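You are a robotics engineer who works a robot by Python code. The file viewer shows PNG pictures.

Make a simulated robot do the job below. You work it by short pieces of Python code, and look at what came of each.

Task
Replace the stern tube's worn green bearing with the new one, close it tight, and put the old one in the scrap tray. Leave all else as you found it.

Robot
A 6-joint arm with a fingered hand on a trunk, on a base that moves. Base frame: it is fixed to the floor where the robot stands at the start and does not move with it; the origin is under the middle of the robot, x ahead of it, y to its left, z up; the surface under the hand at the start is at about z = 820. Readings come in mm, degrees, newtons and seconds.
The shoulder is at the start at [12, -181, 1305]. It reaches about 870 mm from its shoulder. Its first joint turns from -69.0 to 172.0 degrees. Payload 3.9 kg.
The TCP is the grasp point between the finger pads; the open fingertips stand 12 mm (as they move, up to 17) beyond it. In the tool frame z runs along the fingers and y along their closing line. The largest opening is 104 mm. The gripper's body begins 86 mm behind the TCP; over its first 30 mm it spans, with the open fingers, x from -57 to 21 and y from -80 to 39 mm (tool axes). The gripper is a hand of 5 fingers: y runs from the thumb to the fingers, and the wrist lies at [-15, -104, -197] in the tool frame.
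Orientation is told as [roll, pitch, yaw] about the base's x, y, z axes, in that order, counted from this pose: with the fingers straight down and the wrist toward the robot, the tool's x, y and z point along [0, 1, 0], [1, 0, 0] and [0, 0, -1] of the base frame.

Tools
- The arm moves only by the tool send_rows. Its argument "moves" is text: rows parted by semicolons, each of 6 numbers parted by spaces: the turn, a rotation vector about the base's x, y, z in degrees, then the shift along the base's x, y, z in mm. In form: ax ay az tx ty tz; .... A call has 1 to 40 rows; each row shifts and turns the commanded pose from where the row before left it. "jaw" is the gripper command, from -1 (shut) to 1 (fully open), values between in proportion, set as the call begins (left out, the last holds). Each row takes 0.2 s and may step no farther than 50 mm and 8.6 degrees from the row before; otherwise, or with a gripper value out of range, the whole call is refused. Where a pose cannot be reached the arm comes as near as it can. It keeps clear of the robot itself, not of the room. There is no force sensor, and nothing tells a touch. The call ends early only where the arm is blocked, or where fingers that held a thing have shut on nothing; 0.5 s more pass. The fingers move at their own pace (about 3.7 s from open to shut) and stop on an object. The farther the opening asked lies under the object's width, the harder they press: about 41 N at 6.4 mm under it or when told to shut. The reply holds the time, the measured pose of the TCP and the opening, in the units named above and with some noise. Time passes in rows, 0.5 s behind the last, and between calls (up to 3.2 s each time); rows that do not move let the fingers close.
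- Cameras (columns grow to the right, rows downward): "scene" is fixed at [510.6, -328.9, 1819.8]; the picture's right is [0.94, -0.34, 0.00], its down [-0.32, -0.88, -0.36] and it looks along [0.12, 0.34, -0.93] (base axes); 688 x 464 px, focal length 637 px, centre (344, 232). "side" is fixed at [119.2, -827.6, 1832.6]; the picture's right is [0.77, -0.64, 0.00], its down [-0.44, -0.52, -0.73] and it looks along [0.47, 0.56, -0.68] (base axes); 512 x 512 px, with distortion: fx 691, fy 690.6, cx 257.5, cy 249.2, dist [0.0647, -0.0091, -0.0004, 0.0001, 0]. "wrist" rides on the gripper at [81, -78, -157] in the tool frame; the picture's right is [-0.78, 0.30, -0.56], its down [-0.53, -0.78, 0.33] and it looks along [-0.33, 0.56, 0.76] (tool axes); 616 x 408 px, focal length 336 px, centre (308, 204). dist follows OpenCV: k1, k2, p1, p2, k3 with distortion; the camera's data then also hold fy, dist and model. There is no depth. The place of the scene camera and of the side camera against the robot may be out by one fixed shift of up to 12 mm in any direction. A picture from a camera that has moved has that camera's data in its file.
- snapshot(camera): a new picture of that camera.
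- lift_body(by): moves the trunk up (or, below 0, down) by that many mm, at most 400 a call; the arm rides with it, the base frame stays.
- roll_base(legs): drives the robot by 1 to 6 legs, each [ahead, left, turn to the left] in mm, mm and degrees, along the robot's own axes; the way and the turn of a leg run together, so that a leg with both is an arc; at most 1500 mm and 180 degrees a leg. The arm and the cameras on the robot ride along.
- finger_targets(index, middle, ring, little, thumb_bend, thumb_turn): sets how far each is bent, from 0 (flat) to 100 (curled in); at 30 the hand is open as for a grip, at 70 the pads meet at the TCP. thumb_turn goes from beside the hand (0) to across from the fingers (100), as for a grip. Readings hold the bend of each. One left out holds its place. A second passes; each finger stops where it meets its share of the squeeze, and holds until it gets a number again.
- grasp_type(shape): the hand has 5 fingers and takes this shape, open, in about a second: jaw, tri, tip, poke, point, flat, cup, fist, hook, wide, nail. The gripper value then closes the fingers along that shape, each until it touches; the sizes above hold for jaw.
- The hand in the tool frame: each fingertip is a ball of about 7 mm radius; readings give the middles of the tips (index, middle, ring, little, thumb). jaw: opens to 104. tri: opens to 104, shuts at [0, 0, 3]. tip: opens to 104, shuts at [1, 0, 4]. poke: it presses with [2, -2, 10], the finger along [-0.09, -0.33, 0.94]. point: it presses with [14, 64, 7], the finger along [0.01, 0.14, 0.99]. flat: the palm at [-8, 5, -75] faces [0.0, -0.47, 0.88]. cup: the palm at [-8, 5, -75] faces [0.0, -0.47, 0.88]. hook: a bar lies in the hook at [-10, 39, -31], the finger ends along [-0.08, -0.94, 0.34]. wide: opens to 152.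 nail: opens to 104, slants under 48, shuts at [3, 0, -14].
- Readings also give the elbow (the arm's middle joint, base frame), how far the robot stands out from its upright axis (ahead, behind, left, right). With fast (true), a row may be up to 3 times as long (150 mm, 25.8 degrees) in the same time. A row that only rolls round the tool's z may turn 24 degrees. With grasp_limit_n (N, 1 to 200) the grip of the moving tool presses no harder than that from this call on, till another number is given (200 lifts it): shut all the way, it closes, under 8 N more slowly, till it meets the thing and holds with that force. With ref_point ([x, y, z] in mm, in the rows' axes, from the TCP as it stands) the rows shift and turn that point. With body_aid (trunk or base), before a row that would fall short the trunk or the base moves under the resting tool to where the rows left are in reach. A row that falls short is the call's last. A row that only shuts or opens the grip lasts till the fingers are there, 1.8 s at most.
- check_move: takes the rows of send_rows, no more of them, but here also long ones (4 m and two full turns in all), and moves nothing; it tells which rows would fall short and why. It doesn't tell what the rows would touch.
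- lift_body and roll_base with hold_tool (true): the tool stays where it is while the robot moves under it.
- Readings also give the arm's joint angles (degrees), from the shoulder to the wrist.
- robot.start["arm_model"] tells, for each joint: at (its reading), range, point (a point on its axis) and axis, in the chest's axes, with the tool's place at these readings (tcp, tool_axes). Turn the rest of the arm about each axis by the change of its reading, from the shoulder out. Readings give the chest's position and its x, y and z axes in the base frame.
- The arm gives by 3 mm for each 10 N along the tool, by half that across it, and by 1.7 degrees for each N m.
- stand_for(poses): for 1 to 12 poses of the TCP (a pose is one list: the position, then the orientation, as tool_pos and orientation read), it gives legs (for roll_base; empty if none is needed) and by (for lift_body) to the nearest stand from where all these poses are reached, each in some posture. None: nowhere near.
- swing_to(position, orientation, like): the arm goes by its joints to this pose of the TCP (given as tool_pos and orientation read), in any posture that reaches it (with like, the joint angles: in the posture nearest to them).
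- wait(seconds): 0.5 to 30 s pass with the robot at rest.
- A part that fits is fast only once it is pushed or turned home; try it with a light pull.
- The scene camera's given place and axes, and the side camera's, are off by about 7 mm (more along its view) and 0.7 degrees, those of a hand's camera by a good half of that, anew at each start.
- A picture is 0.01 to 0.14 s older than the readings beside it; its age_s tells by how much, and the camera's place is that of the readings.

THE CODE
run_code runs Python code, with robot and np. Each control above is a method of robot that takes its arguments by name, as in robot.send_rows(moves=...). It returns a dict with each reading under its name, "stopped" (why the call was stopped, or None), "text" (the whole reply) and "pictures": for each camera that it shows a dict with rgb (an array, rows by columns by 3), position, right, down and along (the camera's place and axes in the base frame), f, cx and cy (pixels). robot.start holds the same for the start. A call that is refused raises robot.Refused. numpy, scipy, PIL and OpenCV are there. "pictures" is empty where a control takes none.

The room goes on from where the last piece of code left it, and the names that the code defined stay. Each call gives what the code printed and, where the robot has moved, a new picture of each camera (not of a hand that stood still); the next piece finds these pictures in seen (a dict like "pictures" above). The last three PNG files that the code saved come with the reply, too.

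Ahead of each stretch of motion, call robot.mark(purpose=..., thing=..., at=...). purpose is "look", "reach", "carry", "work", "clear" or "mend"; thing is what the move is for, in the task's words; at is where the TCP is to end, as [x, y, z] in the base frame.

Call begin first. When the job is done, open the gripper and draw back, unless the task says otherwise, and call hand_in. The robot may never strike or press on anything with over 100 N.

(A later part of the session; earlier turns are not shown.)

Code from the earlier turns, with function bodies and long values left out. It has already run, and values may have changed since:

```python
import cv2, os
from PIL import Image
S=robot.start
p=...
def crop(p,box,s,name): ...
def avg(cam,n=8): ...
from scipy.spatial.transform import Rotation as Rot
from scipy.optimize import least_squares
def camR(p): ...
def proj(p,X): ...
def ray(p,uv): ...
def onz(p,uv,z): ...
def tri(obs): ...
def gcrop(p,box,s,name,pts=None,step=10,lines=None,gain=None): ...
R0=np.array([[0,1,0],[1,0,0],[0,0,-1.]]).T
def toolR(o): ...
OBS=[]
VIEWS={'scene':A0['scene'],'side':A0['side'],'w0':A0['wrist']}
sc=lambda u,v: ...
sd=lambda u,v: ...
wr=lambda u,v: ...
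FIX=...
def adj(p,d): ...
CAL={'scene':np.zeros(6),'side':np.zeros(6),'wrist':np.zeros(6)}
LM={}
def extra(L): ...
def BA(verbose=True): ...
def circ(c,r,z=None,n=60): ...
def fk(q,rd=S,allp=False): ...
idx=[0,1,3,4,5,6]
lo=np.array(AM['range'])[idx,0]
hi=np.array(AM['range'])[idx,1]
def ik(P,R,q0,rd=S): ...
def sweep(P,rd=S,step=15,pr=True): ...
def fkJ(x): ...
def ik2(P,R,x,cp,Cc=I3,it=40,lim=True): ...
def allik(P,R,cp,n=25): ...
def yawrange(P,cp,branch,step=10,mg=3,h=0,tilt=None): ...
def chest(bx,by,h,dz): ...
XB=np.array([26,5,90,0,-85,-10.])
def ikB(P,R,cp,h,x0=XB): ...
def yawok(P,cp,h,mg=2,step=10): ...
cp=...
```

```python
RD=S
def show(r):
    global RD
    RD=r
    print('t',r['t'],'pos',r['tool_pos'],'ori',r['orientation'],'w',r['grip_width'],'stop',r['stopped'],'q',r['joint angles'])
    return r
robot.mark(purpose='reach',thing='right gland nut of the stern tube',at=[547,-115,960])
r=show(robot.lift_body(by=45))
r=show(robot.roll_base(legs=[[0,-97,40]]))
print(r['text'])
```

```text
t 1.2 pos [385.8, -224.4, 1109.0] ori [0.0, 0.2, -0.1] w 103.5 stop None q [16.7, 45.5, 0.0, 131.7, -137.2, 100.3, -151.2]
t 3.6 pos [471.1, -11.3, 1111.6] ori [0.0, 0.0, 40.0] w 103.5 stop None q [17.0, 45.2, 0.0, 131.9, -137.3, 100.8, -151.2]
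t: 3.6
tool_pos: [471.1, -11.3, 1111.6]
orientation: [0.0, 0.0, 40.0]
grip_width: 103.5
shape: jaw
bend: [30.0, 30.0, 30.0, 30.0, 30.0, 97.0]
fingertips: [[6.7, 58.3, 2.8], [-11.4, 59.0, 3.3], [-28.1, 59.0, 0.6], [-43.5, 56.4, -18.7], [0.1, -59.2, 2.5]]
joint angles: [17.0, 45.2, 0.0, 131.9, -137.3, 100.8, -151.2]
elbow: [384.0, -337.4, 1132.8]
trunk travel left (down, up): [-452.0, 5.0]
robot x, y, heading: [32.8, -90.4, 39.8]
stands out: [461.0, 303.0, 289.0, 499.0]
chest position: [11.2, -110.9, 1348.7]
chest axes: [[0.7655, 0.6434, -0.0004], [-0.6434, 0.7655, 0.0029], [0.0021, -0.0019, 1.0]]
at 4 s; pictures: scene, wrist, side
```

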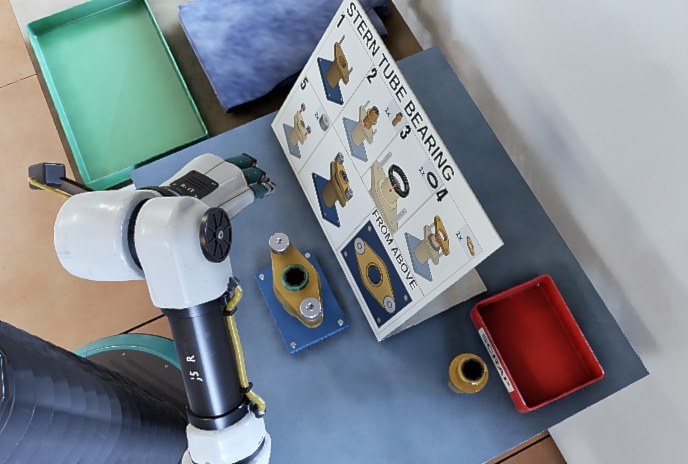

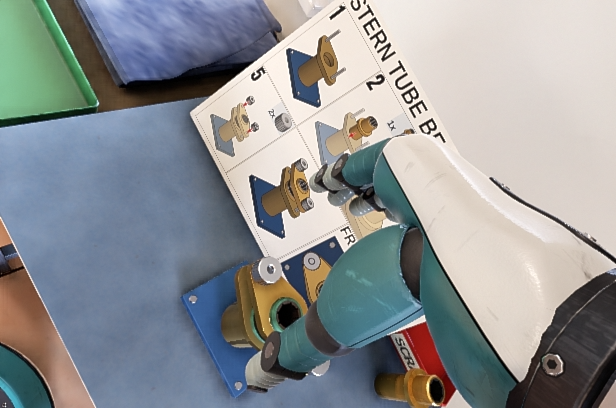

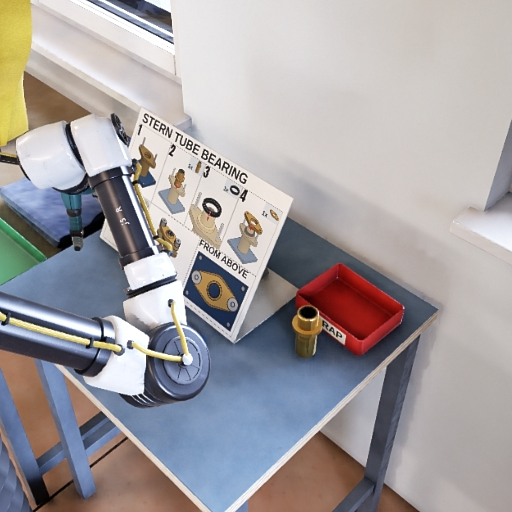

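```python
VIEWS['w1']=avg('wrist',4)
def cal(p,c='wrist'): return adj(p,CAL[c])
def tiles(p,names,name,hw=14,s=12,cols=4):
    T=[];B={}
    for n in names:
        u,v=proj(p,LM[n])[0]; b=(int(u)-hw,int(v)-hw,int(u)+hw,int(v)+hw)
        im=gcrop(p,b,s,None,[(u,v)],0); cv2.putText(im,n,(4,16),0,0.6,(255,0,0),2); T.append(im); B[n]=(b,len(T)-1)
    while len(T)%cols: T.append(np.zeros_like(T[0]))
    Image.fromarray(np.vstack([np.hstack(T[i:i+cols]) for i in range(0,len(T),cols)])).save(name)
    def back(n,u,v):
        b,i=B[n]; w=2*hw*s; return (b[0]+(u-w*(i%cols))/s,b[1]+(v-w*(i//cols))/s)
    return back
bk=tiles(cal(VIEWS['w1']),['nutL','boltNL','boltNR','pL','pTL','pBL','bdBL','newtop'],'a.png',hw=18,s=10)
```

```text
at 4 s; pictures: a.png
```

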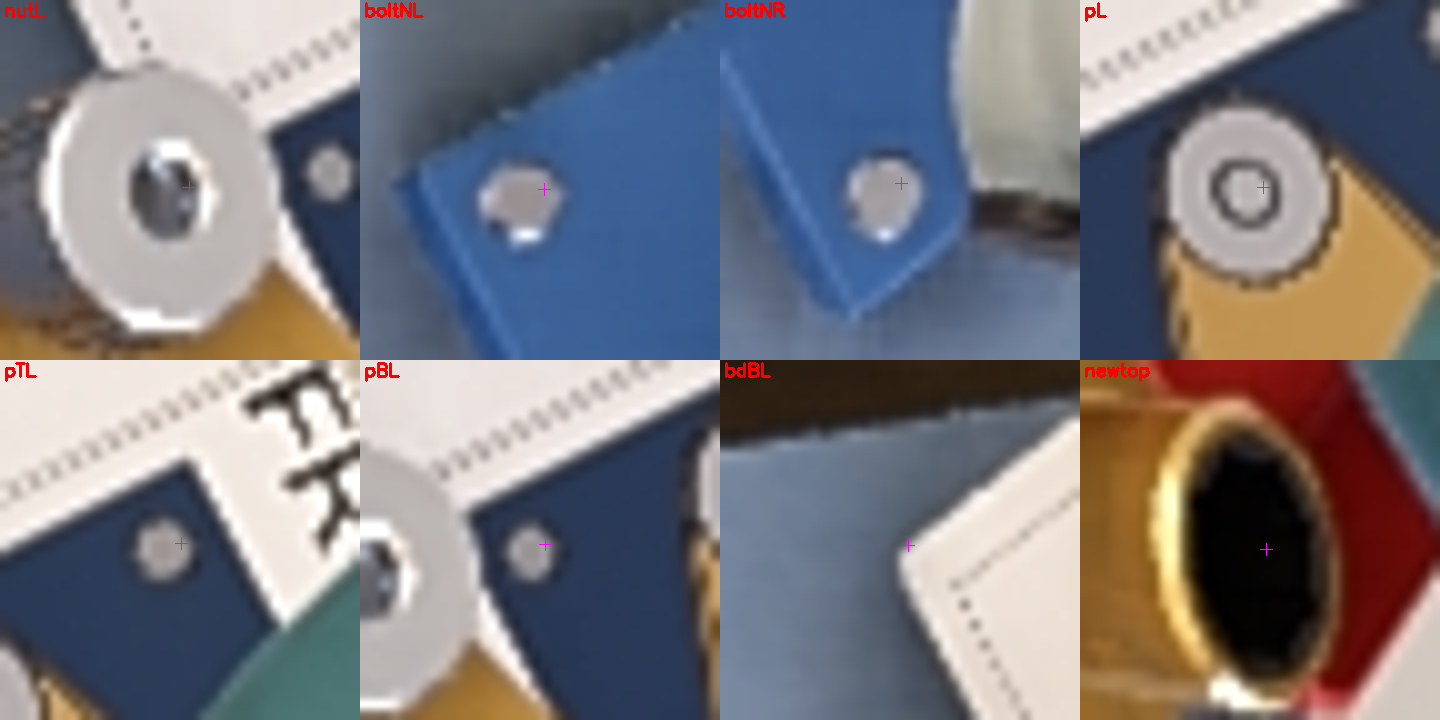

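```python
for n,u,v,s in [('nutL',169,193,.5),('boltNL',526,196,.4),('boltNR',885,191,.4),('pL',1247,192,.3),('pTL',162,550,.3),('pBL',530,553,.3),('bdBL',897,552,.8),('newtop',1256,553,.6)]:
    OBS.append(('w1',n,bk(n,u,v),s))
V=BA()
cp=np.array(RD['chest position']); H=40
print(yawok(LM['nutR'],cp,H,step=5),yawok(LM['nutL'],cp,H,step=5),yawok(LM['nutR']+[0,0,80],cp,H,step=5))
q0=np.array(RD['joint angles'])[idx]
for y in (-30,0,40):
    x,ok,ps=ikB([540,-115,1070],toolR([0,0,y]),cp,H); print(y,x,ok)
    Cc=np.array(RD['chest axes']).T
    print(np.array([Cc@fkJ(q0+(x-q0)*s)[0]+cp for s in np.linspace(0,1,9)]).round())
```

```text
cost 27.548372594617007 87
{'scene': array([ 2.34,  0.64, 18.54, -0.22,  0.28,  0.25]), 'side': array([ 4.83, -4.59,  0.01,  0.02,  0.32, -0.27]), 'wrist': array([ 2.21,  2.36, -0.95,  0.06,  0.05, -0.09])} [0.72 0.69 1.15 0.14 0.15 0.13]
bdBL [595.41 256.02 819.86] [2.16 2.25 2.53]
bdBR [ 634.25 -166.1   819.83] [1.75 1.17 2.48]
bdTR [ 785.06 -150.29 1082.32] [2.39 1.69 2.88]
boltFR [ 587.26 -118.76  830.8 ] [1.4  0.9  2.02]
boltNL [495.72  -7.24 830.81] [1.19 0.85 2.02]
boltNR [ 507.75 -126.79  830.81] [1.2  0.82 2.01]
brg [541.5  -62.62 951.85] [1.23 0.76 1.62]
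cBR [ 638.83 -149.57  837.02] [1.78 1.14 2.51]
cTR [ 688.04 -144.44  920.43] [1.86 1.13 2.08]
cornNR [ 500.41 -136.57  829.5 ] [1.62 1.23 3.33]
newtop [ 726.91 -262.45  924.64] [1.93 1.33 1.94]
nutL [536.22 -10.96 964.05] [1.24 0.8  1.51]
nutR [ 546.69 -114.75  964.1 ] [1.24 0.75 1.51]
pBL [631.52 -21.87 844.91] [1.63 1.02 2.07]
pBR [ 642.56 -139.12  844.91] [1.61 0.99 2.06]
pL [652.16 -27.93 878.76] [1.65 0.99 1.91]
pR [ 661.5  -129.39  878.78] [1.64 0.98 1.91]
pTL [670.84 -18.13 913.  ] [1.69 1.02 1.8 ]
pTR [ 681.62 -135.48  913.03] [1.68 0.99 1.79]
tabFR [1003.97 -353.44  817.47] [3.84 2.59 3.09]
[(-55, 145)] [(-60, 135)] [(-25, 25), (95, 140)]
-30 [  14.1     7.02  122.8   -31.4  -118.55   49.32] True
[[ 467.   -9. 1114.]
 [ 414.  102. 1196.]
 [ 380.  134. 1333.]
 [ 407.   81. 1460.]
 [ 490.  -19. 1506.]
 [ 584. -109. 1449.]
 [ 636. -151. 1318.]
 [ 618. -144. 1174.]
 [ 539. -114. 1069.]]
0 [   4.56   22.32  134.32   -2.38 -110.98   42.44] True
[[ 467.   -9. 1114.]
 [ 395.   91. 1190.]
 [ 346.  117. 1322.]
 [ 369.   69. 1450.]
 [ 462.  -15. 1502.]
 [ 572.  -85. 1450.]
 [ 635. -118. 1322.]
 [ 620. -119. 1178.]
 [ 539. -114. 1069.]]
40 [-27.79  92.52 139.5   45.87 -45.94  58.28] False
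[[ 467.   -9. 1114.]
 [ 382.   32. 1141.]
 [ 314.   49. 1213.]
 [ 306.   54. 1300.]
 [ 362.   59. 1354.]
 [ 446.   61. 1339.]
 [ 510.   45. 1259.]
 [ 523.    2. 1151.]
 [ 484.  -70. 1057.]]
at 4 s; pictures: none, as the robot has not moved
```

```python
x,ok,ps=ikB([545,-112,1060],toolR([0,0,-10]),cp,H); print(x)
like=[x[0],x[1],0,x[2],x[3],x[4],x[5]]
try:
    r=show(robot.swing_to(position=[545,-112,1060],orientation=[0,0,-10],like=[float(a) for a in like])); print(r['text'])
except robot.Refused as e: print('refused',e)
```

```text
[   7.79   14.54  128.93  -14.45 -111.89   42.75]
t 11.1 pos [544.8, -111.8, 1061.0] ori [0.0, 0.1, -9.9] w 103.5 stop None q [8.3, 13.7, 0.0, 129.4, -15.6, -112.5, 41.7]
t: 11.1
tool_pos: [544.8, -111.8, 1061.0]
orientation: [0.0, 0.1, -9.9]
grip_width: 103.5
shape: jaw
bend: [30.0, 30.0, 30.0, 30.0, 30.0, 97.0]
fingertips: [[6.7, 58.3, 2.8], [-11.4, 59.0, 3.3], [-28.1, 59.0, 0.6], [-43.5, 56.4, -18.7], [0.1, -59.2, 2.5]]
joint angles: [8.3, 13.7, 0.0, 129.4, -15.6, -112.5, 41.7]
elbow: [264.0, -233.0, 1036.1]
trunk travel left (down, up): [-452.0, 5.0]
robot x, y, heading: [32.8, -90.4, 39.8]
stands out: [431.0, 303.0, 289.0, 429.0]
chest position: [11.2, -110.6, 1348.1]
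chest axes: [[0.7658, 0.6431, -0.0005], [-0.6431, 0.7658, 0.0025], [0.002, -0.0016, 1.0]]
at 11 s; pictures: scene, wrist, side
```

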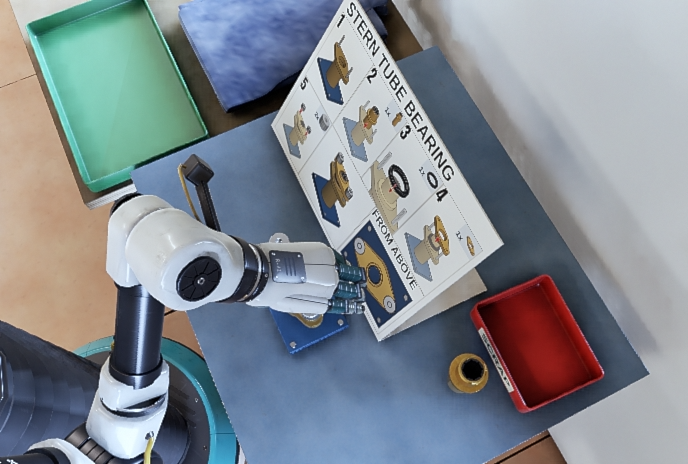

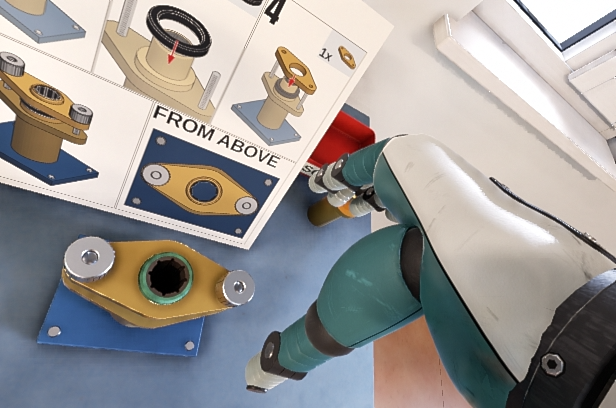

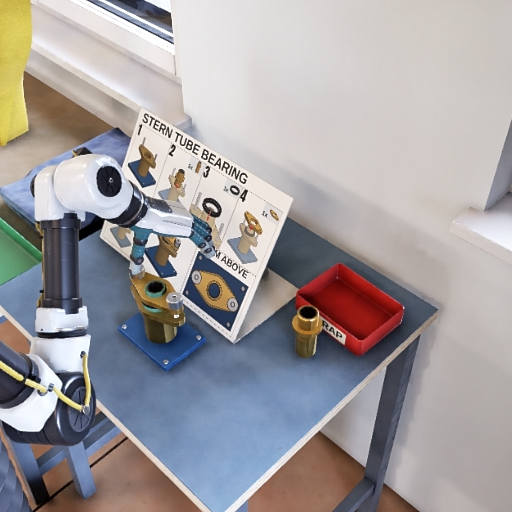

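```python
VIEWS['w2']=avg('wrist',4); SIDE1=avg('side',4)
bk=tiles(cal(VIEWS['w2']),['boltNL','boltNR','pL','pR','pTL','pBL','pTR','pBR','bdBR','bdTR','cTR','cBR'],'a.png',hw=15,s=10)
gcrop(cal(VIEWS['w2']),(50,220,270,345),7,'b.png',lines=[proj(cal(VIEWS['w2']),m) for m in [circ(LM['nutL'],13.5,LM['nutL'][2]-1),circ(LM['nutR'],13.5,LM['nutL'][2]-1),circ(LM['nutL'],4),circ(LM['nutR'],4),circ(LM['brg'],15)]])
gcrop(VIEWS['w2'],(0,0,310,200),5,'c.png')
```

```text
at 11 s; pictures: a.png, b.png, c.png
```

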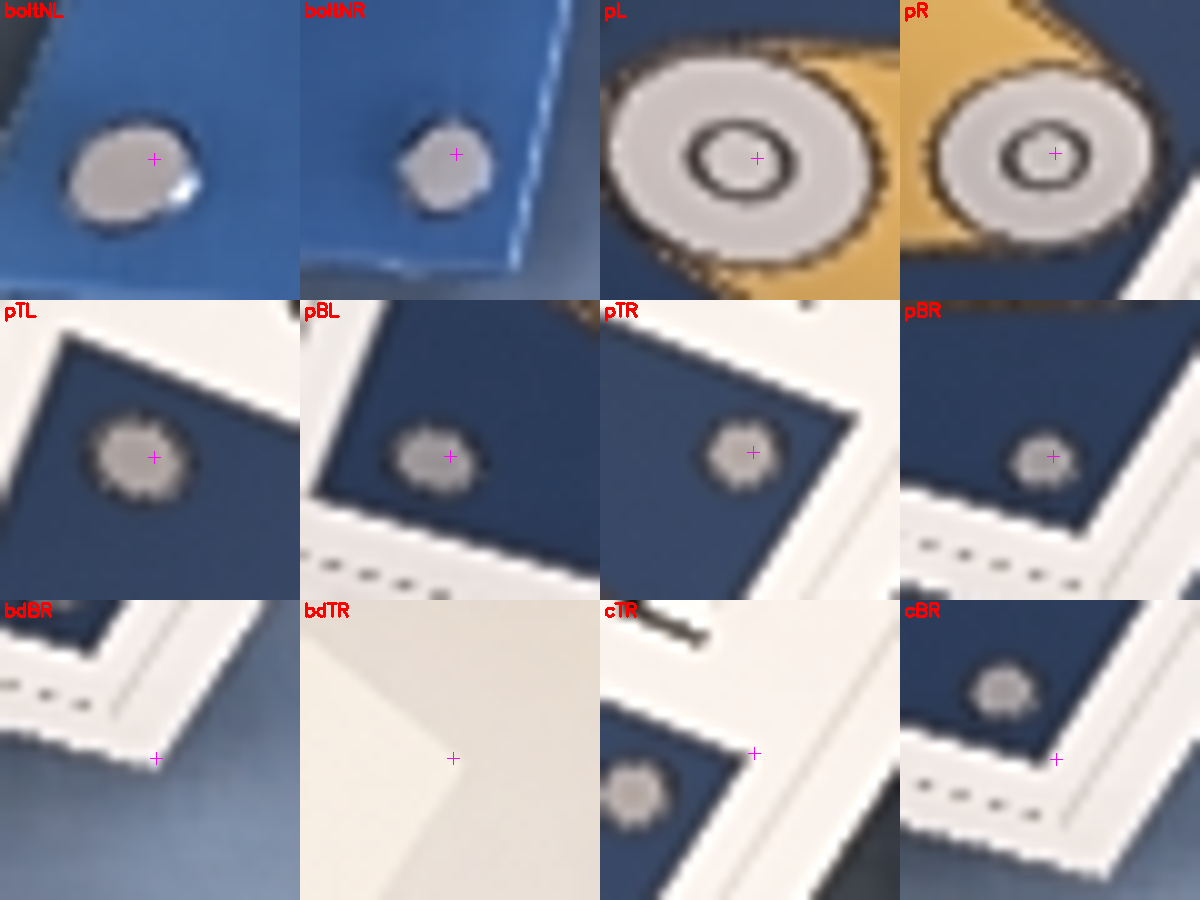

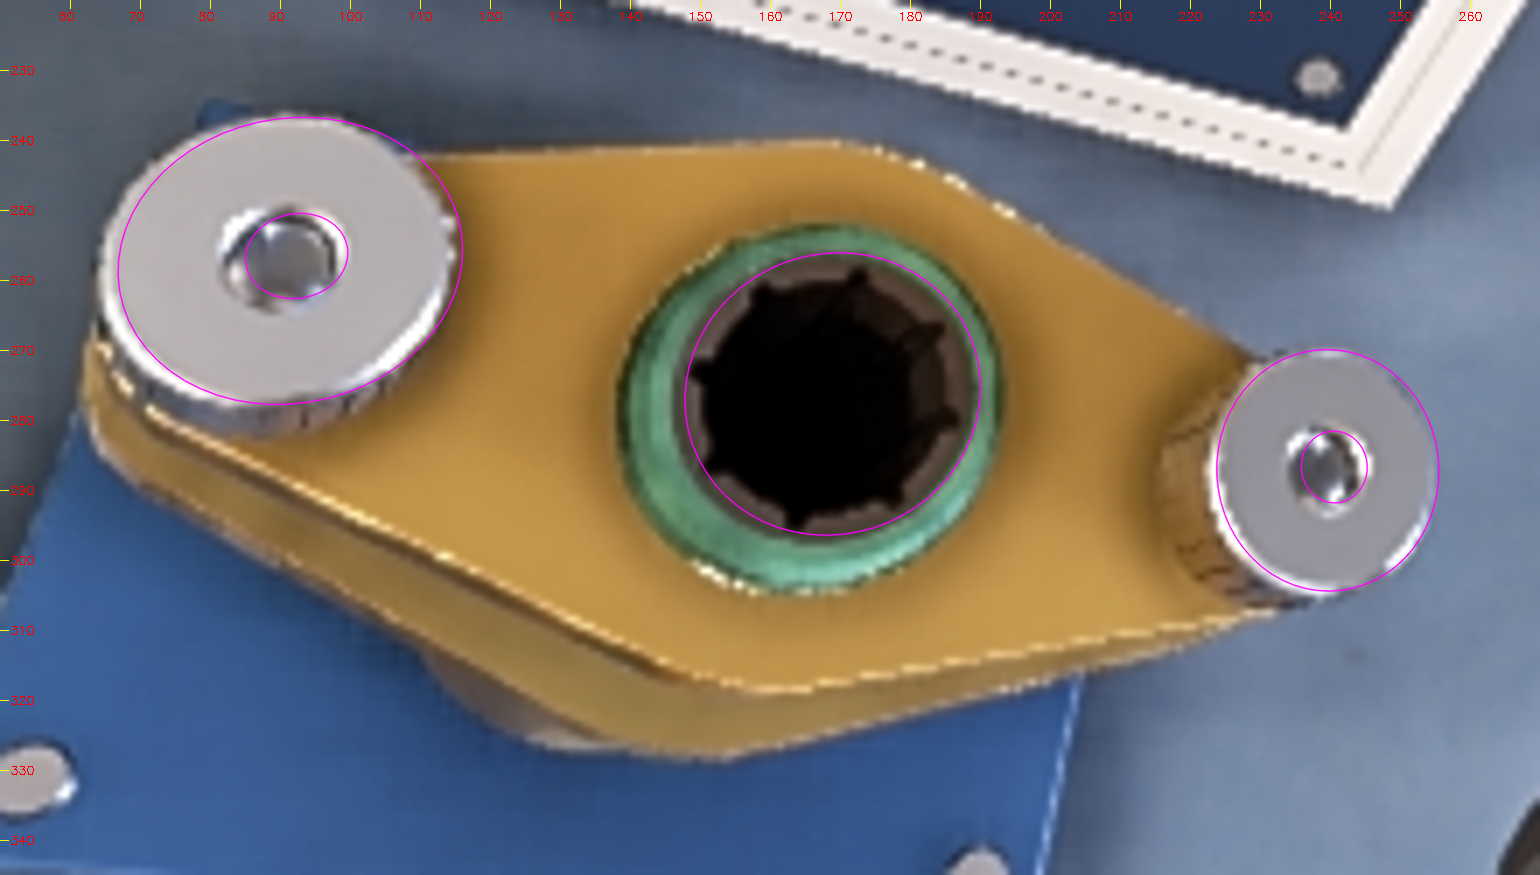

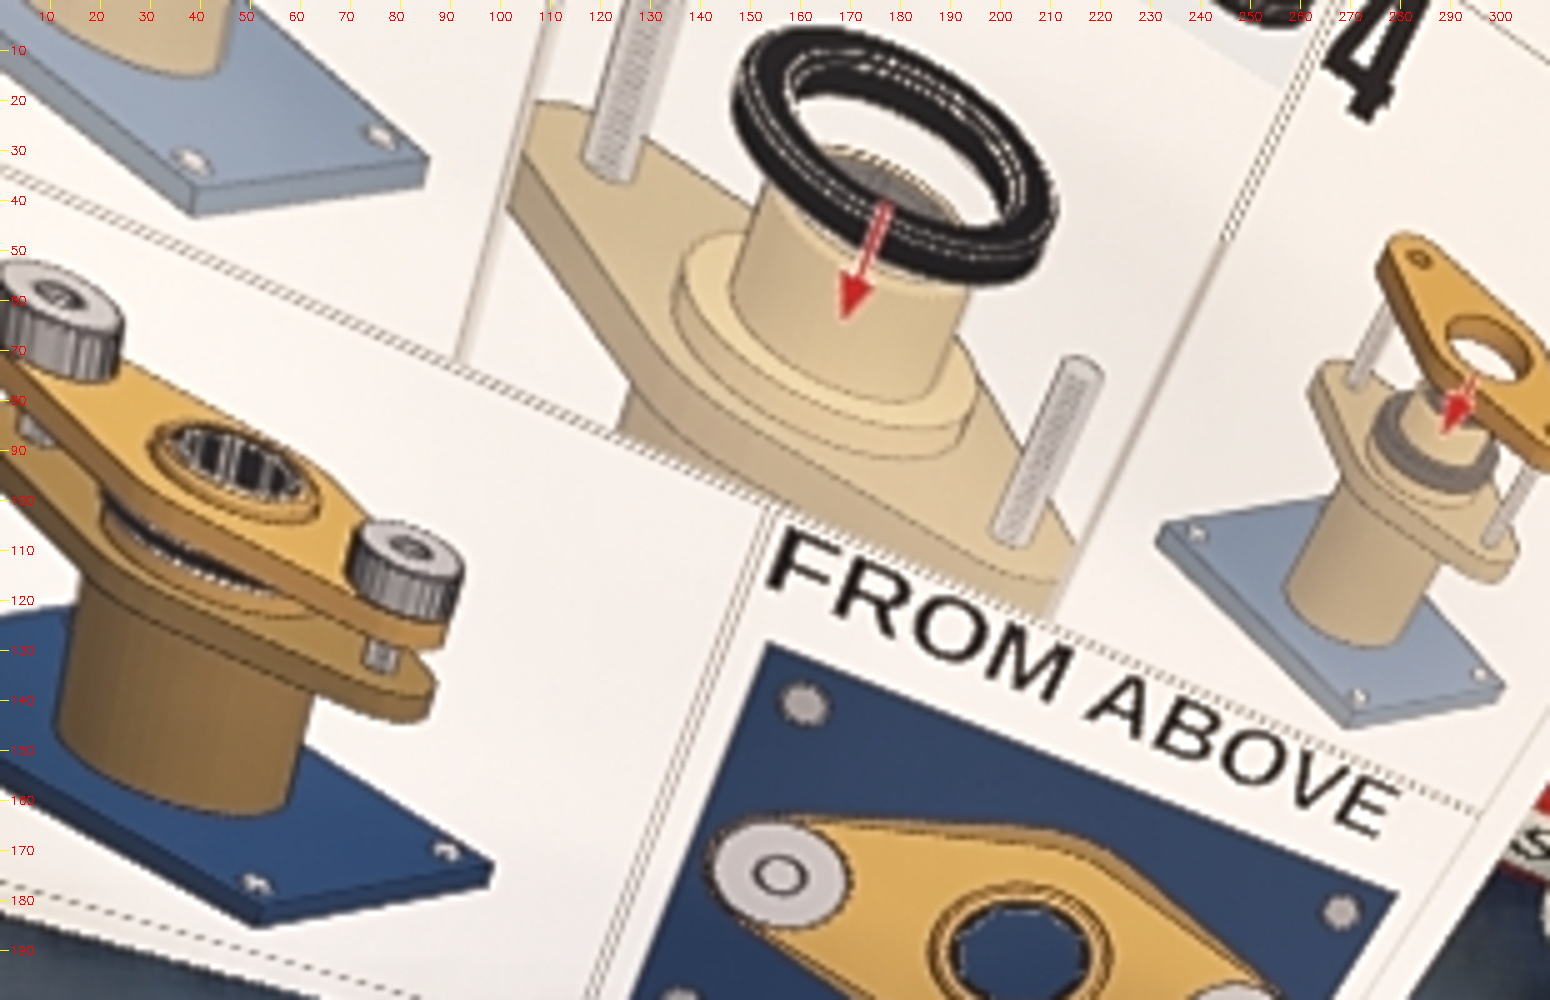

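```python
for n,u,v,s in [('boltNL',129,172,.4),('boltNR',451,166,.4),('pL',741,161,.3),('pR',1046,158,.3),('pTL',139,459,.3),('pBL',435,460,.3),('pTR',742,455,.3),('pBR',1043,461,.3),('bdBR',158,771,.8),('bdTR',466,758,.7),('cTR',750,755,.6),('cBR',1043,767,.6)]:
    OBS.append(('w2',n,bk(n,u,v),s))
for n,u,v,s in [('nutL',282,259,.4),('nutR',1329,470,.4),('brg',826,398,.5)]: OBS.append(('w2',n,(50+u/7,220+v/7),s))
V=BA()
CMD={'p':np.array([545,-112,1060.]),'R':toolR([0,0,-10])}
def jawfor(w): return float(np.clip(w/52-1,-1,1))
def rows_for(poses,start=None):
    p,R=start or (CMD['p'],CMD['R']); rows=[]
    for P,Q in poses:
        rows.append(np.r_[np.degrees(Rot.from_matrix(Q@R.T).as_rotvec()),np.array(P)-p]); p,R=np.array(P,float),Q
    return '; '.join(' '.join('%.3f'%a for a in r) for r in rows)
def path(wps,v=40,w=8.4):
    # waypoints: (pos, yaw or R[, mm per row])
    p,R=CMD['p'],CMD['R']; out=[]
    for wp in wps:
        P=np.array(wp[0],float); Q=toolR([0,0,wp[1]]) if np.isscalar(wp[1]) else wp[1]; vv=wp[2] if len(wp)>2 else v
        rv=Rot.from_matrix(Q@R.T).as_rotvec(); n=max(1,int(np.ceil(max(np.linalg.norm(P-p)/vv,np.degrees(np.linalg.norm(rv))/w)-1e-6)))
        for s in np.arange(1,n+1)/n: out.append((p+(P-p)*s,Rot.from_rotvec(rv*s).as_matrix()@R))
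        p,R=P,Q
    return out
def run(poses,quiet=False,**kw):
    global RD
    r=robot.send_rows(moves=rows_for(poses),**kw); CMD['p'],CMD['R']=np.array(poses[-1][0],float),poses[-1][1]
    RD=r
    if not quiet or r['stopped']:
        show(r); print('   err',np.array(r['tool_pos'])-CMD['p'],np.degrees(Rot.from_matrix(toolR(r['orientation'])@CMD['R'].T).as_rotvec()),'tips',r['fingertips'],'bend',r['bend'])
    return r
def chk(poses):
    print(robot.check_move(moves=rows_for(poses))['text'])
r=show(robot.grasp_type(shape='tri')); print(r['fingertips'],r['bend'])
pp=path([([LM['nutR'][0]+1,LM['nutR'][1]+2,990],-40,20)]); chk(pp)
r=run(pp,jaw=jawfor(44))
```

```text
cost 38.514624085084634 117
{'scene': array([ 2.55,  1.9 , 18.9 , -0.1 ,  0.23,  0.19]), 'side': array([ 5.61, -3.92,  1.32,  0.08,  0.24, -0.32]), 'wrist': array([ 2.17,  2.8 , -0.69,  0.21,  0.04, -0.08])} [0.66 0.63 1.05 0.12 0.13 0.12]
bdBL [594.61 256.21 821.41] [1.81 2.   2.07]
bdBR [ 633.62 -165.46  821.38] [1.23 0.97 2.02]
bdTR [ 783.81 -150.32 1084.3 ] [1.49 1.08 1.29]
boltFR [ 587.1  -118.07  831.69] [0.91 0.78 1.52]
boltNL [495.42  -6.53 831.69] [0.84 0.72 1.51]
boltNR [ 507.65 -126.11  831.7 ] [0.8  0.7  1.51]
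brg [541.21 -61.99 952.22] [0.79 0.63 1.23]
cBR [ 638.59 -148.46  837.4 ] [1.21 0.91 1.95]
cTR [ 687.74 -143.65  921.34] [1.26 0.9  1.62]
cornNR [ 500.38 -135.77  830.07] [1.39 1.16 3.08]
newtop [ 726.88 -261.25  924.79] [1.39 1.09 1.67]
nutL [535.98 -10.35 964.46] [0.81 0.65 1.16]
nutR [ 546.58 -114.15  964.53] [0.77 0.63 1.15]
pBL [631.28 -20.92 845.47] [1.08 0.82 1.62]
pBR [ 642.39 -138.08  845.47] [1.05 0.81 1.61]
pL [651.83 -26.96 879.32] [1.09 0.81 1.5 ]
pR [ 661.25 -128.44  879.35] [1.07 0.8  1.5 ]
pTL [670.51 -17.23 913.42] [1.13 0.82 1.42]
pTR [ 681.42 -134.44  913.44] [1.1  0.82 1.41]
tabFR [1003.08 -351.82  818.96] [3.11 2.31 2.75]
t 12.0 pos [544.8, -111.8, 1061.1] ori [0.0, 0.1, -9.9] w 101.9 stop None q [8.3, 13.7, 0.0, 129.4, -15.7, -112.5, 41.7]
[[9.2, 57.8, 2.9], [-9.0, 58.7, 3.4], [-25.5, -8.1, -51.2], [-37.2, -8.7, -57.0], [0.3, -59.8, 3.0]] [31.0, 30.0, 92.0, 93.0, 30.0, 97.0]
every row is in reach
fingertips at the last pose, as now bent (base frame): [[598.0, -142.0, 987.0], [587.0, -157.0, 986.0], [525.0, -126.0, 1041.0], [517.0, -135.0, 1047.0], [501.0, -73.0, 988.0]]
t 13.3 pos [547.8, -111.6, 989.5] ori [-0.1, 0.0, -40.4] w 41.5 stop None q [8.7, 4.0, 0.0, 111.8, -34.7, -109.5, 64.9]
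   err [ 0.22  0.55 -0.5 ] [-0.08  0.06 -0.4 ] tips [[7.5, 27.2, 3.6], [-9.0, 28.0, 3.8], [-25.1, -6.5, -56.2], [-36.4, -7.6, -62.0], [0.3, -26.9, 3.1]] bend [55.0, 54.0, 95.0, 96.0, 55.0, 100.0]
at 13 s; pictures: scene, wrist, side
```

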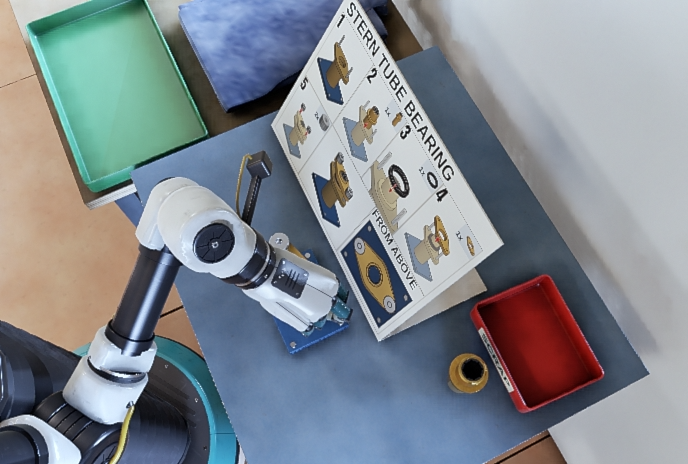

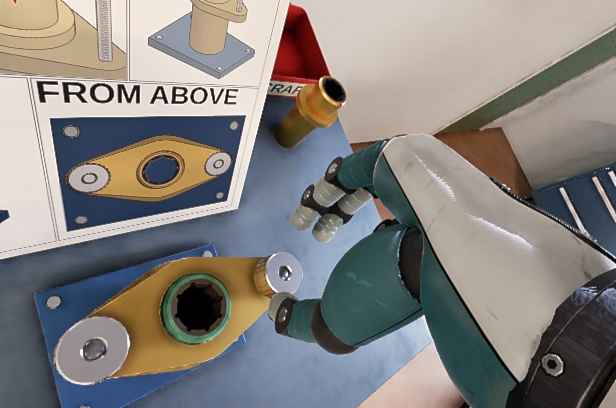

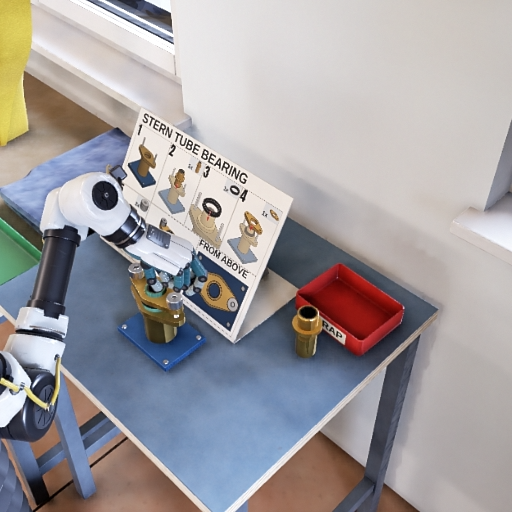

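```python
VIEWS['w3']=avg('wrist',4); w=cal(VIEWS['w3'])
LM['boltFL']=LM['boltFR']+LM['boltNL']-LM['boltNR']
bk=tiles(w,['boltFL','boltFR','pL','pR','pTL','pBL','pTR','pBR','newtop','nutL','nutR','cBR'],'a.png',hw=18,s=9)
def tipsw(r=None):
    r=r or RD; return np.array(r['fingertips'])@toolR(r['orientation']).T+r['tool_pos']
def ball(p,X,rad=7):
    d=X-p['position']; d/=np.linalg.norm(d); a=np.cross(d,[0,0,1.]); a/=np.linalg.norm(a); b=np.cross(d,a); t=np.linspace(0,2*np.pi,40)
    return proj(p,X+rad*(np.outer(np.cos(t),a)+np.outer(np.sin(t),b)))
gcrop(w,(150,190,350,360),7,'b.png',lines=[ball(w,t) for t in tipsw()[[0,1,4]]]+[proj(w,m) for m in [circ(LM['nutR'],13.5,LM['nutR'][2]-1),circ(LM['nutR'],13.5,LM['nutR'][2]-17),circ(LM['brg'],15)]])
```

```text
at 13 s; pictures: a.png, b.png
```

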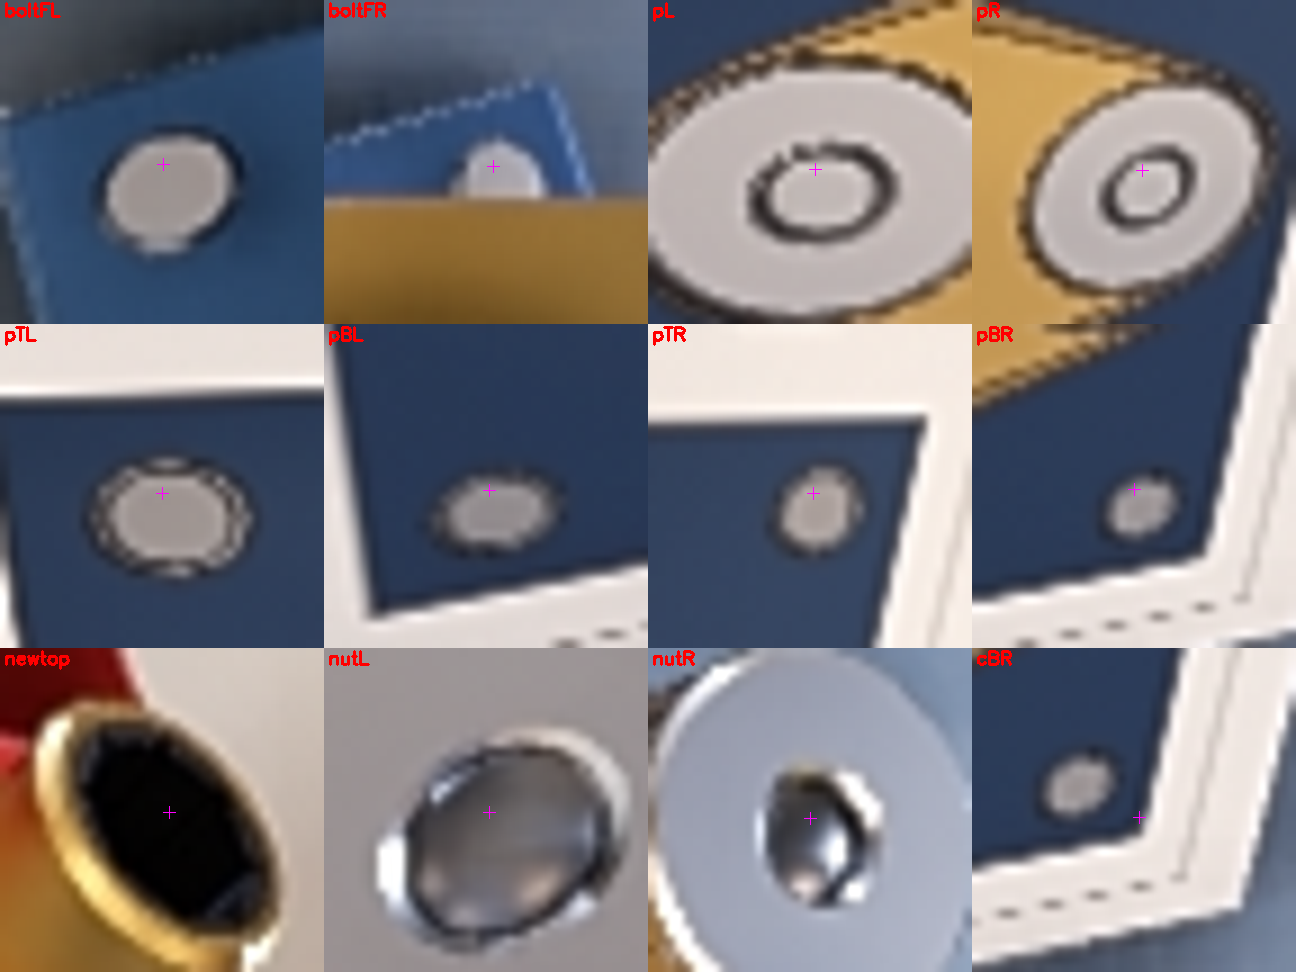

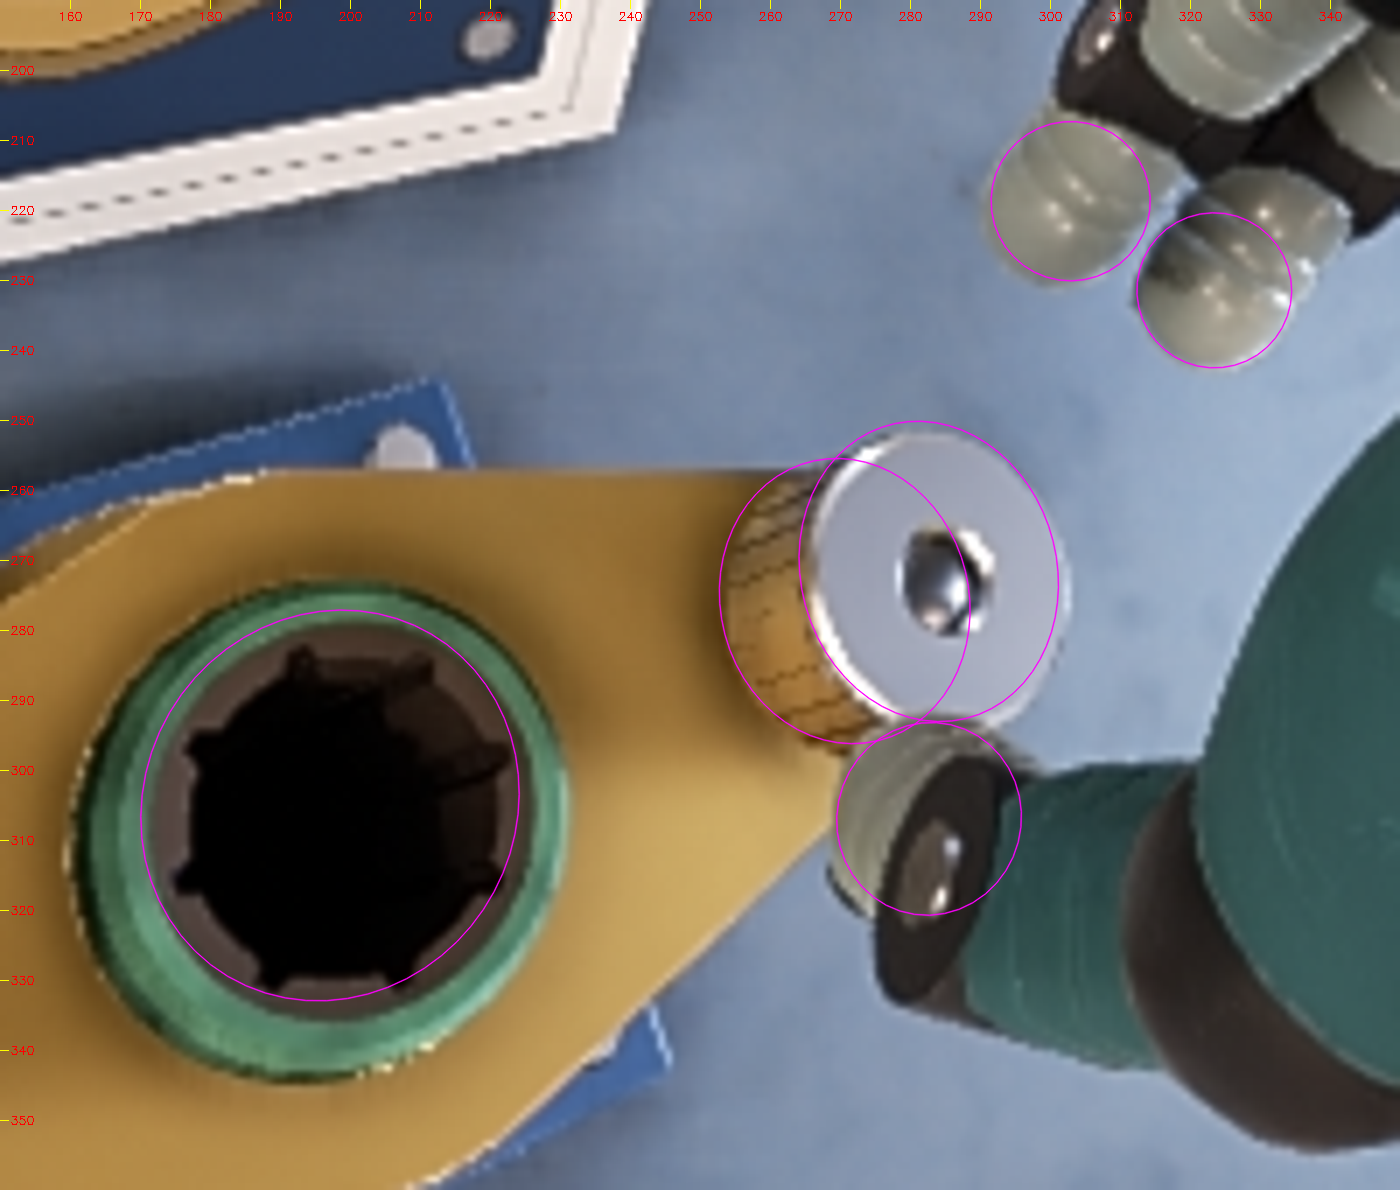

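```python
for n,u,v,s in [('boltFL',170,188,.4),('pL',822,193,.3),('pR',1148,187,.3),('pTL',170,517,.3),('pBL',497,511,.3),('pTR',817,508,.3),('pBR',1141,508,.3),('cBR',1142,835,.6),('newtop',168,828,.6),('nutL',504,840,.5),('nutR',819,834,.5)]:
    OBS.append(('w3',n,bk(n,u,v),s))
OBS.append(('w3','brg',(150+340/7,190+822/7),.6)); OBS.append(('scene','boltFL',(240+606/9,220+319/9),.4))
tw=tipsw(); VIEWS['w3r']=RD['pictures']['wrist']
FIX+= [('w3r',tw[0],(302,219.3),.7),('w3r',tw[1],(323.2,231.5),.7),('w3r',tw[4],(282.5,306.8),1)]
import inspect
def BA(verbose=True):
    names=sorted({o[1] for o in OBS}); wv=[v for v in VIEWS if v[0]=='w']
    for n in names:
        if n not in LM: LM[n]=tri([(VIEWS[o[0]],o[2]) for o in OBS if o[1]==n])[0]
    x0=np.r_[CAL['scene'],CAL['side'],CAL['wrist'],np.zeros(6*len(wv)),np.concatenate([LM[n] for n in names])]
    def un(x):
        V={'scene':adj(VIEWS['scene'],x[:6]),'side':adj(VIEWS['side'],x[6:12])}
        for i,v in enumerate(wv): V[v]=adj(VIEWS[v],x[12:18]+x[18+6*i:24+6*i])
        return V,dict(zip(names,x[18+6*len(wv):].reshape(-1,3)))
    def f(x):
        V,L=un(x); r=[x[:12]/np.tile([7,7,9,.45,.45,.45],2),x[12:18]/[2.2,2.2,3,.25,.25,.25],x[18:18+6*len(wv)]/np.tile([.6,.6,.6,.18,.18,.18],len(wv))]
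        for v in V:
            oo=[o for o in OBS if o[0]==v]
            if oo: r.append(((proj(V[v],[L[o[1]] for o in oo])-[o[2] for o in oo])/np.array([o[3] for o in oo])[:,None]).ravel())
        for v,X,uv,s in FIX:
            c=adj(VIEWS[v],x[12:18]) if v[0]=='w' else V[v]
            r.append((proj(c,X)[0]-uv)/s)
        r.append(extra(L)); return np.concatenate(r)
    s=least_squares(f,x0,loss='soft_l1',f_scale=2); x=s.x
    CAL['scene'],CAL['side'],CAL['wrist']=x[:6],x[6:12],x[12:18]
    V,L=un(x); LM.update(L)
    sg=np.sqrt(np.diag(np.linalg.inv(s.jac.T@s.jac)))
    if verbose:
        print('cost',2*s.cost,len(s.fun)-len(x)); print(CAL,sg[12:18]); print(dict(zip(wv,x[18:18+6*len(wv)].reshape(-1,6))))
        for n,e in zip(names,sg[18+6*len(wv):].reshape(-1,3)):
            if n in('nutL','nutR','brg','newtop','boltNR','bdBR'): print(n,L[n],e)
        for o in OBS:
            e=proj(V[o[0]],L[o[1]])[0]-o[2]
            if np.abs(e).max()>2.5*o[3]: print('  outlier',o[:2],e)
    return V
V=BA()
p=RD['pictures']['wrist']; Rt=toolR(RD['orientation']); CT=(Rt.T@(p['position']-RD['tool_pos']),Rt.T@camR(p)); print(CT)
p=S['pictures']['wrist']; Rt=toolR(S['orientation']); CT2=(Rt.T@(p['position']-S['tool_pos']),Rt.T@camR(p)); print(CT2[0],np.degrees(Rot.from_matrix(CT[1]@CT2[1].T).as_rotvec()))
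CT=((CT[0]+CT2[0])/2,Rot.from_matrix([CT[1],CT2[1]]).mean().as_matrix())
def ori(R): return Rot.from_matrix(R@R0.T).as_euler('xyz',degrees=True)
def toolof(p):
    R=camR(p)@CT[1].T; return p['position']-R@CT[0],R
P,R=toolof(VIEWS['w3']); print(P,ori(R))
P,R=toolof(adj(V['w3'],-CAL['wrist'])); print('vis',P,ori(R))
NO=np.array([-0.5,0.3,0])  # nut axis in the tool frame
def about(c,y0,y1,z0,z1,step=8.4,off=None):
    off=NO if off is None else off
    n=int(np.ceil(abs(y1-y0)/step-1e-6)); out=[]
    for s in np.arange(1,n+1)/n:
        R=toolR([0,0,y0+(y1-y0)*s]); out.append((np.array([c[0],c[1],z0+(z1-z0)*s])-R@off,R))
    return out
def at(c,y,z,off=None):
    off=NO if off is None else off
    return np.array([c[0],c[1],z])-toolR([0,0,y])@off
chk(path([(at(LM['nutR'],-40,960),-40)])+about(LM['nutR'],-40,140,960,961))
chk(path([(at(LM['nutL'],-50,990),-50),(at(LM['nutL'],-50,960),-50)])+about(LM['nutL'],-50,130,960,961))
```

```text
Traceback (most recent call last):
  File "code22", line 5, in <module>
    tw=tipsw(); VIEWS['w3r']=RD['pictures']['wrist']
                             ~~~~~~~~~~~~~~^^^^^^^^^
KeyError: 'wrist'
at 13 s; pictures: none, as the robot has not moved
```

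```python
print(RD['pictures'].keys(), seen.keys(), seen['wrist']['position'],VIEWS['w3']['position'])
p=S['pictures']['wrist']; Rt=toolR(S['orientation']); CT=(Rt.T@(p['position']-S['tool_pos']),Rt.T@camR(p))
p=VIEWS['w3']; Rt=toolR(RD['orientation']); CT2=(Rt.T@(p['position']-RD['tool_pos']),Rt.T@camR(p)); print(CT[0],CT2[0],np.degrees(Rot.from_matrix(CT[1]@CT2[1].T).as_rotvec()))
p=VIEWS['w2']; Rt=toolR([0,.1,-9.9]); CT3=(Rt.T@(p['position']-[544.8, -111.8, 1061.0]),Rt.T@camR(p)); print(CT3[0],np.degrees(Rot.from_matrix(CT[1]@CT3[1].T).as_rotvec()))
CT=((CT[0]+CT3[0])/2,Rot.from_matrix([CT[1],CT3[1]]).mean().as_matrix())
def ori(R): return Rot.from_matrix(R@R0.T).as_euler('xyz',degrees=True)
def toolof(p):
    R=camR(p)@CT[1].T; return p['position']-R@CT[0],R
P,R=toolof(VIEWS['w3']); print(P,ori(R)); tw=np.array(RD['fingertips'])@R.T+P
FIX+= [('w3',tw[0],(302,219.3),.7),('w3',tw[1],(323.2,231.5),.7),('w3',tw[4],(282.5,306.8),1)]
def BA(verbose=True):
    names=sorted({o[1] for o in OBS}); wv=[v for v in VIEWS if v[0]=='w']
    for n in names:
        if n not in LM: LM[n]=tri([(VIEWS[o[0]],o[2]) for o in OBS if o[1]==n])[0]
    x0=np.r_[CAL['scene'],CAL['side'],CAL['wrist'],np.zeros(6*len(wv)),np.concatenate([LM[n] for n in names])]
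    def un(x):
        V={'scene':adj(VIEWS['scene'],x[:6]),'side':adj(VIEWS['side'],x[6:12])}
        for i,v in enumerate(wv): V[v]=adj(VIEWS[v],x[12:18]+x[18+6*i:24+6*i])
        return V,dict(zip(names,x[18+6*len(wv):].reshape(-1,3)))
    def f(x):
        V,L=un(x); r=[x[:12]/np.tile([7,7,9,.45,.45,.45],2),x[12:18]/[2.2,2.2,3,.25,.25,.25],x[18:18+6*len(wv)]/np.tile([.6,.6,.6,.18,.18,.18],len(wv))]
        for v in V:
            oo=[o for o in OBS if o[0]==v]
            if oo: r.append(((proj(V[v],[L[o[1]] for o in oo])-[o[2] for o in oo])/np.array([o[3] for o in oo])[:,None]).ravel())
        for v,X,uv,s in FIX:
            c=adj(VIEWS[v],x[12:18]) if v[0]=='w' else V[v]
            r.append((proj(c,X)[0]-uv)/s)
        r.append(extra(L)); return np.concatenate(r)
    s=least_squares(f,x0,loss='soft_l1',f_scale=2); x=s.x
    CAL['scene'],CAL['side'],CAL['wrist']=x[:6],x[6:12],x[12:18]
    V,L=un(x); LM.update(L)
    sg=np.sqrt(np.diag(np.linalg.inv(s.jac.T@s.jac)))
    if verbose:
        print('cost',2*s.cost,len(s.fun)-len(x)); print(CAL,sg[12:18]); print(dict(zip(wv,x[18:18+6*len(wv)].reshape(-1,6))))
        for n,e in zip(names,sg[18+6*len(wv):].reshape(-1,3)):
            if n in('nutL','nutR','brg','newtop','boltNR','bdBR'): print(n,L[n],e)
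        for o in OBS:
            e=proj(V[o[0]],L[o[1]])[0]-o[2]
            if np.abs(e).max()>2.5*o[3]: print('  outlier',o[:2],e)
    return V
V=BA()
P,R=toolof(adj(V['w3'],-CAL['wrist'])); print('vis',P,ori(R))
NO=np.array([-0.5,0.3,0])  # nut axis in the tool frame
def about(c,y0,y1,z0,z1,step=8.4,off=None):
    off=NO if off is None else off
    n=int(np.ceil(abs(y1-y0)/step-1e-6)); out=[]
    for s in np.arange(1,n+1)/n:
        R=toolR([0,0,y0+(y1-y0)*s]); out.append((np.array([c[0],c[1],z0+(z1-z0)*s])-R@off,R))
    return out
def at(c,y,z,off=None):
    off=NO if off is None else off
    return np.array([c[0],c[1],z])-toolR([0,0,y])@off
chk(path([(at(LM['nutR'],-40,960),-40)])+about(LM['nutR'],-40,140,960,961))
chk(path([(at(LM['nutL'],-50,990),-50),(at(LM['nutL'],-50,960),-50)])+about(LM['nutL'],-50,130,960,961))
```

```text
dict_keys([]) dict_keys(['scene', 'wrist', 'side']) [ 541.5    1.5 1146.8] [ 541.5    1.5 1146.8]
[  81.79  -78.42 -157.91] [  81.77  -78.1  -157.44] [-0.3   0.16  0.06]
[  82.63  -77.63 -156.96] [-0.1  -0.07 -0.15]
[ 546.83 -111.83  989.45] [ -0.3    0.26 -40.27]
cost 45.58704782564442 146
{'scene': array([ 2.57,  2.38, 19.51, -0.09,  0.19,  0.27]), 'side': array([ 5.37, -3.63,  2.1 ,  0.09,  0.23, -0.25]), 'wrist': array([ 2.69,  3.07, -1.18,  0.15,  0.03,  0.02])} [0.56 0.56 1.08 0.14 0.14 0.14]
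{'w0': array([-0.12,  0.09, -0.24,  0.  , -0.17, -0.08]), 'w1': array([ 0.07, -0.05, -0.29,  0.04, -0.  , -0.01]), 'w2': array([-0.09,  0.23,  0.28,  0.03,  0.08, -0.01]), 'w3': array([-0.01, -0.53,  0.17,  0.14, -0.01,  0.1 ])}
bdBR [ 632.41 -165.66  822.34] [1.22 1.02 1.99]
boltNR [ 506.71 -126.24  832.69] [0.79 0.77 1.48]
brg [540.34 -62.19 952.84] [0.72 0.69 1.13]
newtop [ 725.52 -261.43  925.27] [1.33 1.13 1.51]
nutL [535.19 -10.8  965.37] [0.75 0.74 1.06]
nutR [ 545.7  -114.38  965.39] [0.69 0.67 1.05]
vis [ 547.86 -112.01  989.54] [ -0.19   0.11 -40.27]
every row is in reach
fingertips at the last pose, as now bent (base frame): [[519.0, -104.0, 956.0], [530.0, -90.0, 956.0], [567.0, -100.0, 1016.0], [575.0, -93.0, 1022.0], [566.0, -132.0, 957.0]]
would fall short: row 3, 9, 10, 11, 12, 13, 14, 15, 16, 17, 18, 19, 20, 21, 22, 23, 24, 25, 26 (row 3: the arm would meet the robot's body; short by 23.0 mm and 2.0 degrees; another posture of the arm reaches the last pose; with body_aid the robot looks for a place from which the rows are in reach)
fingertips at the last pose, as now bent (base frame): [[511.0, 4.0, 956.0], [523.0, 16.0, 956.0], [558.0, -1.0, 1016.0], [567.0, 6.0, 1022.0], [552.0, -32.0, 957.0]]
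at 13 s; pictures: scene, wrist, side
```

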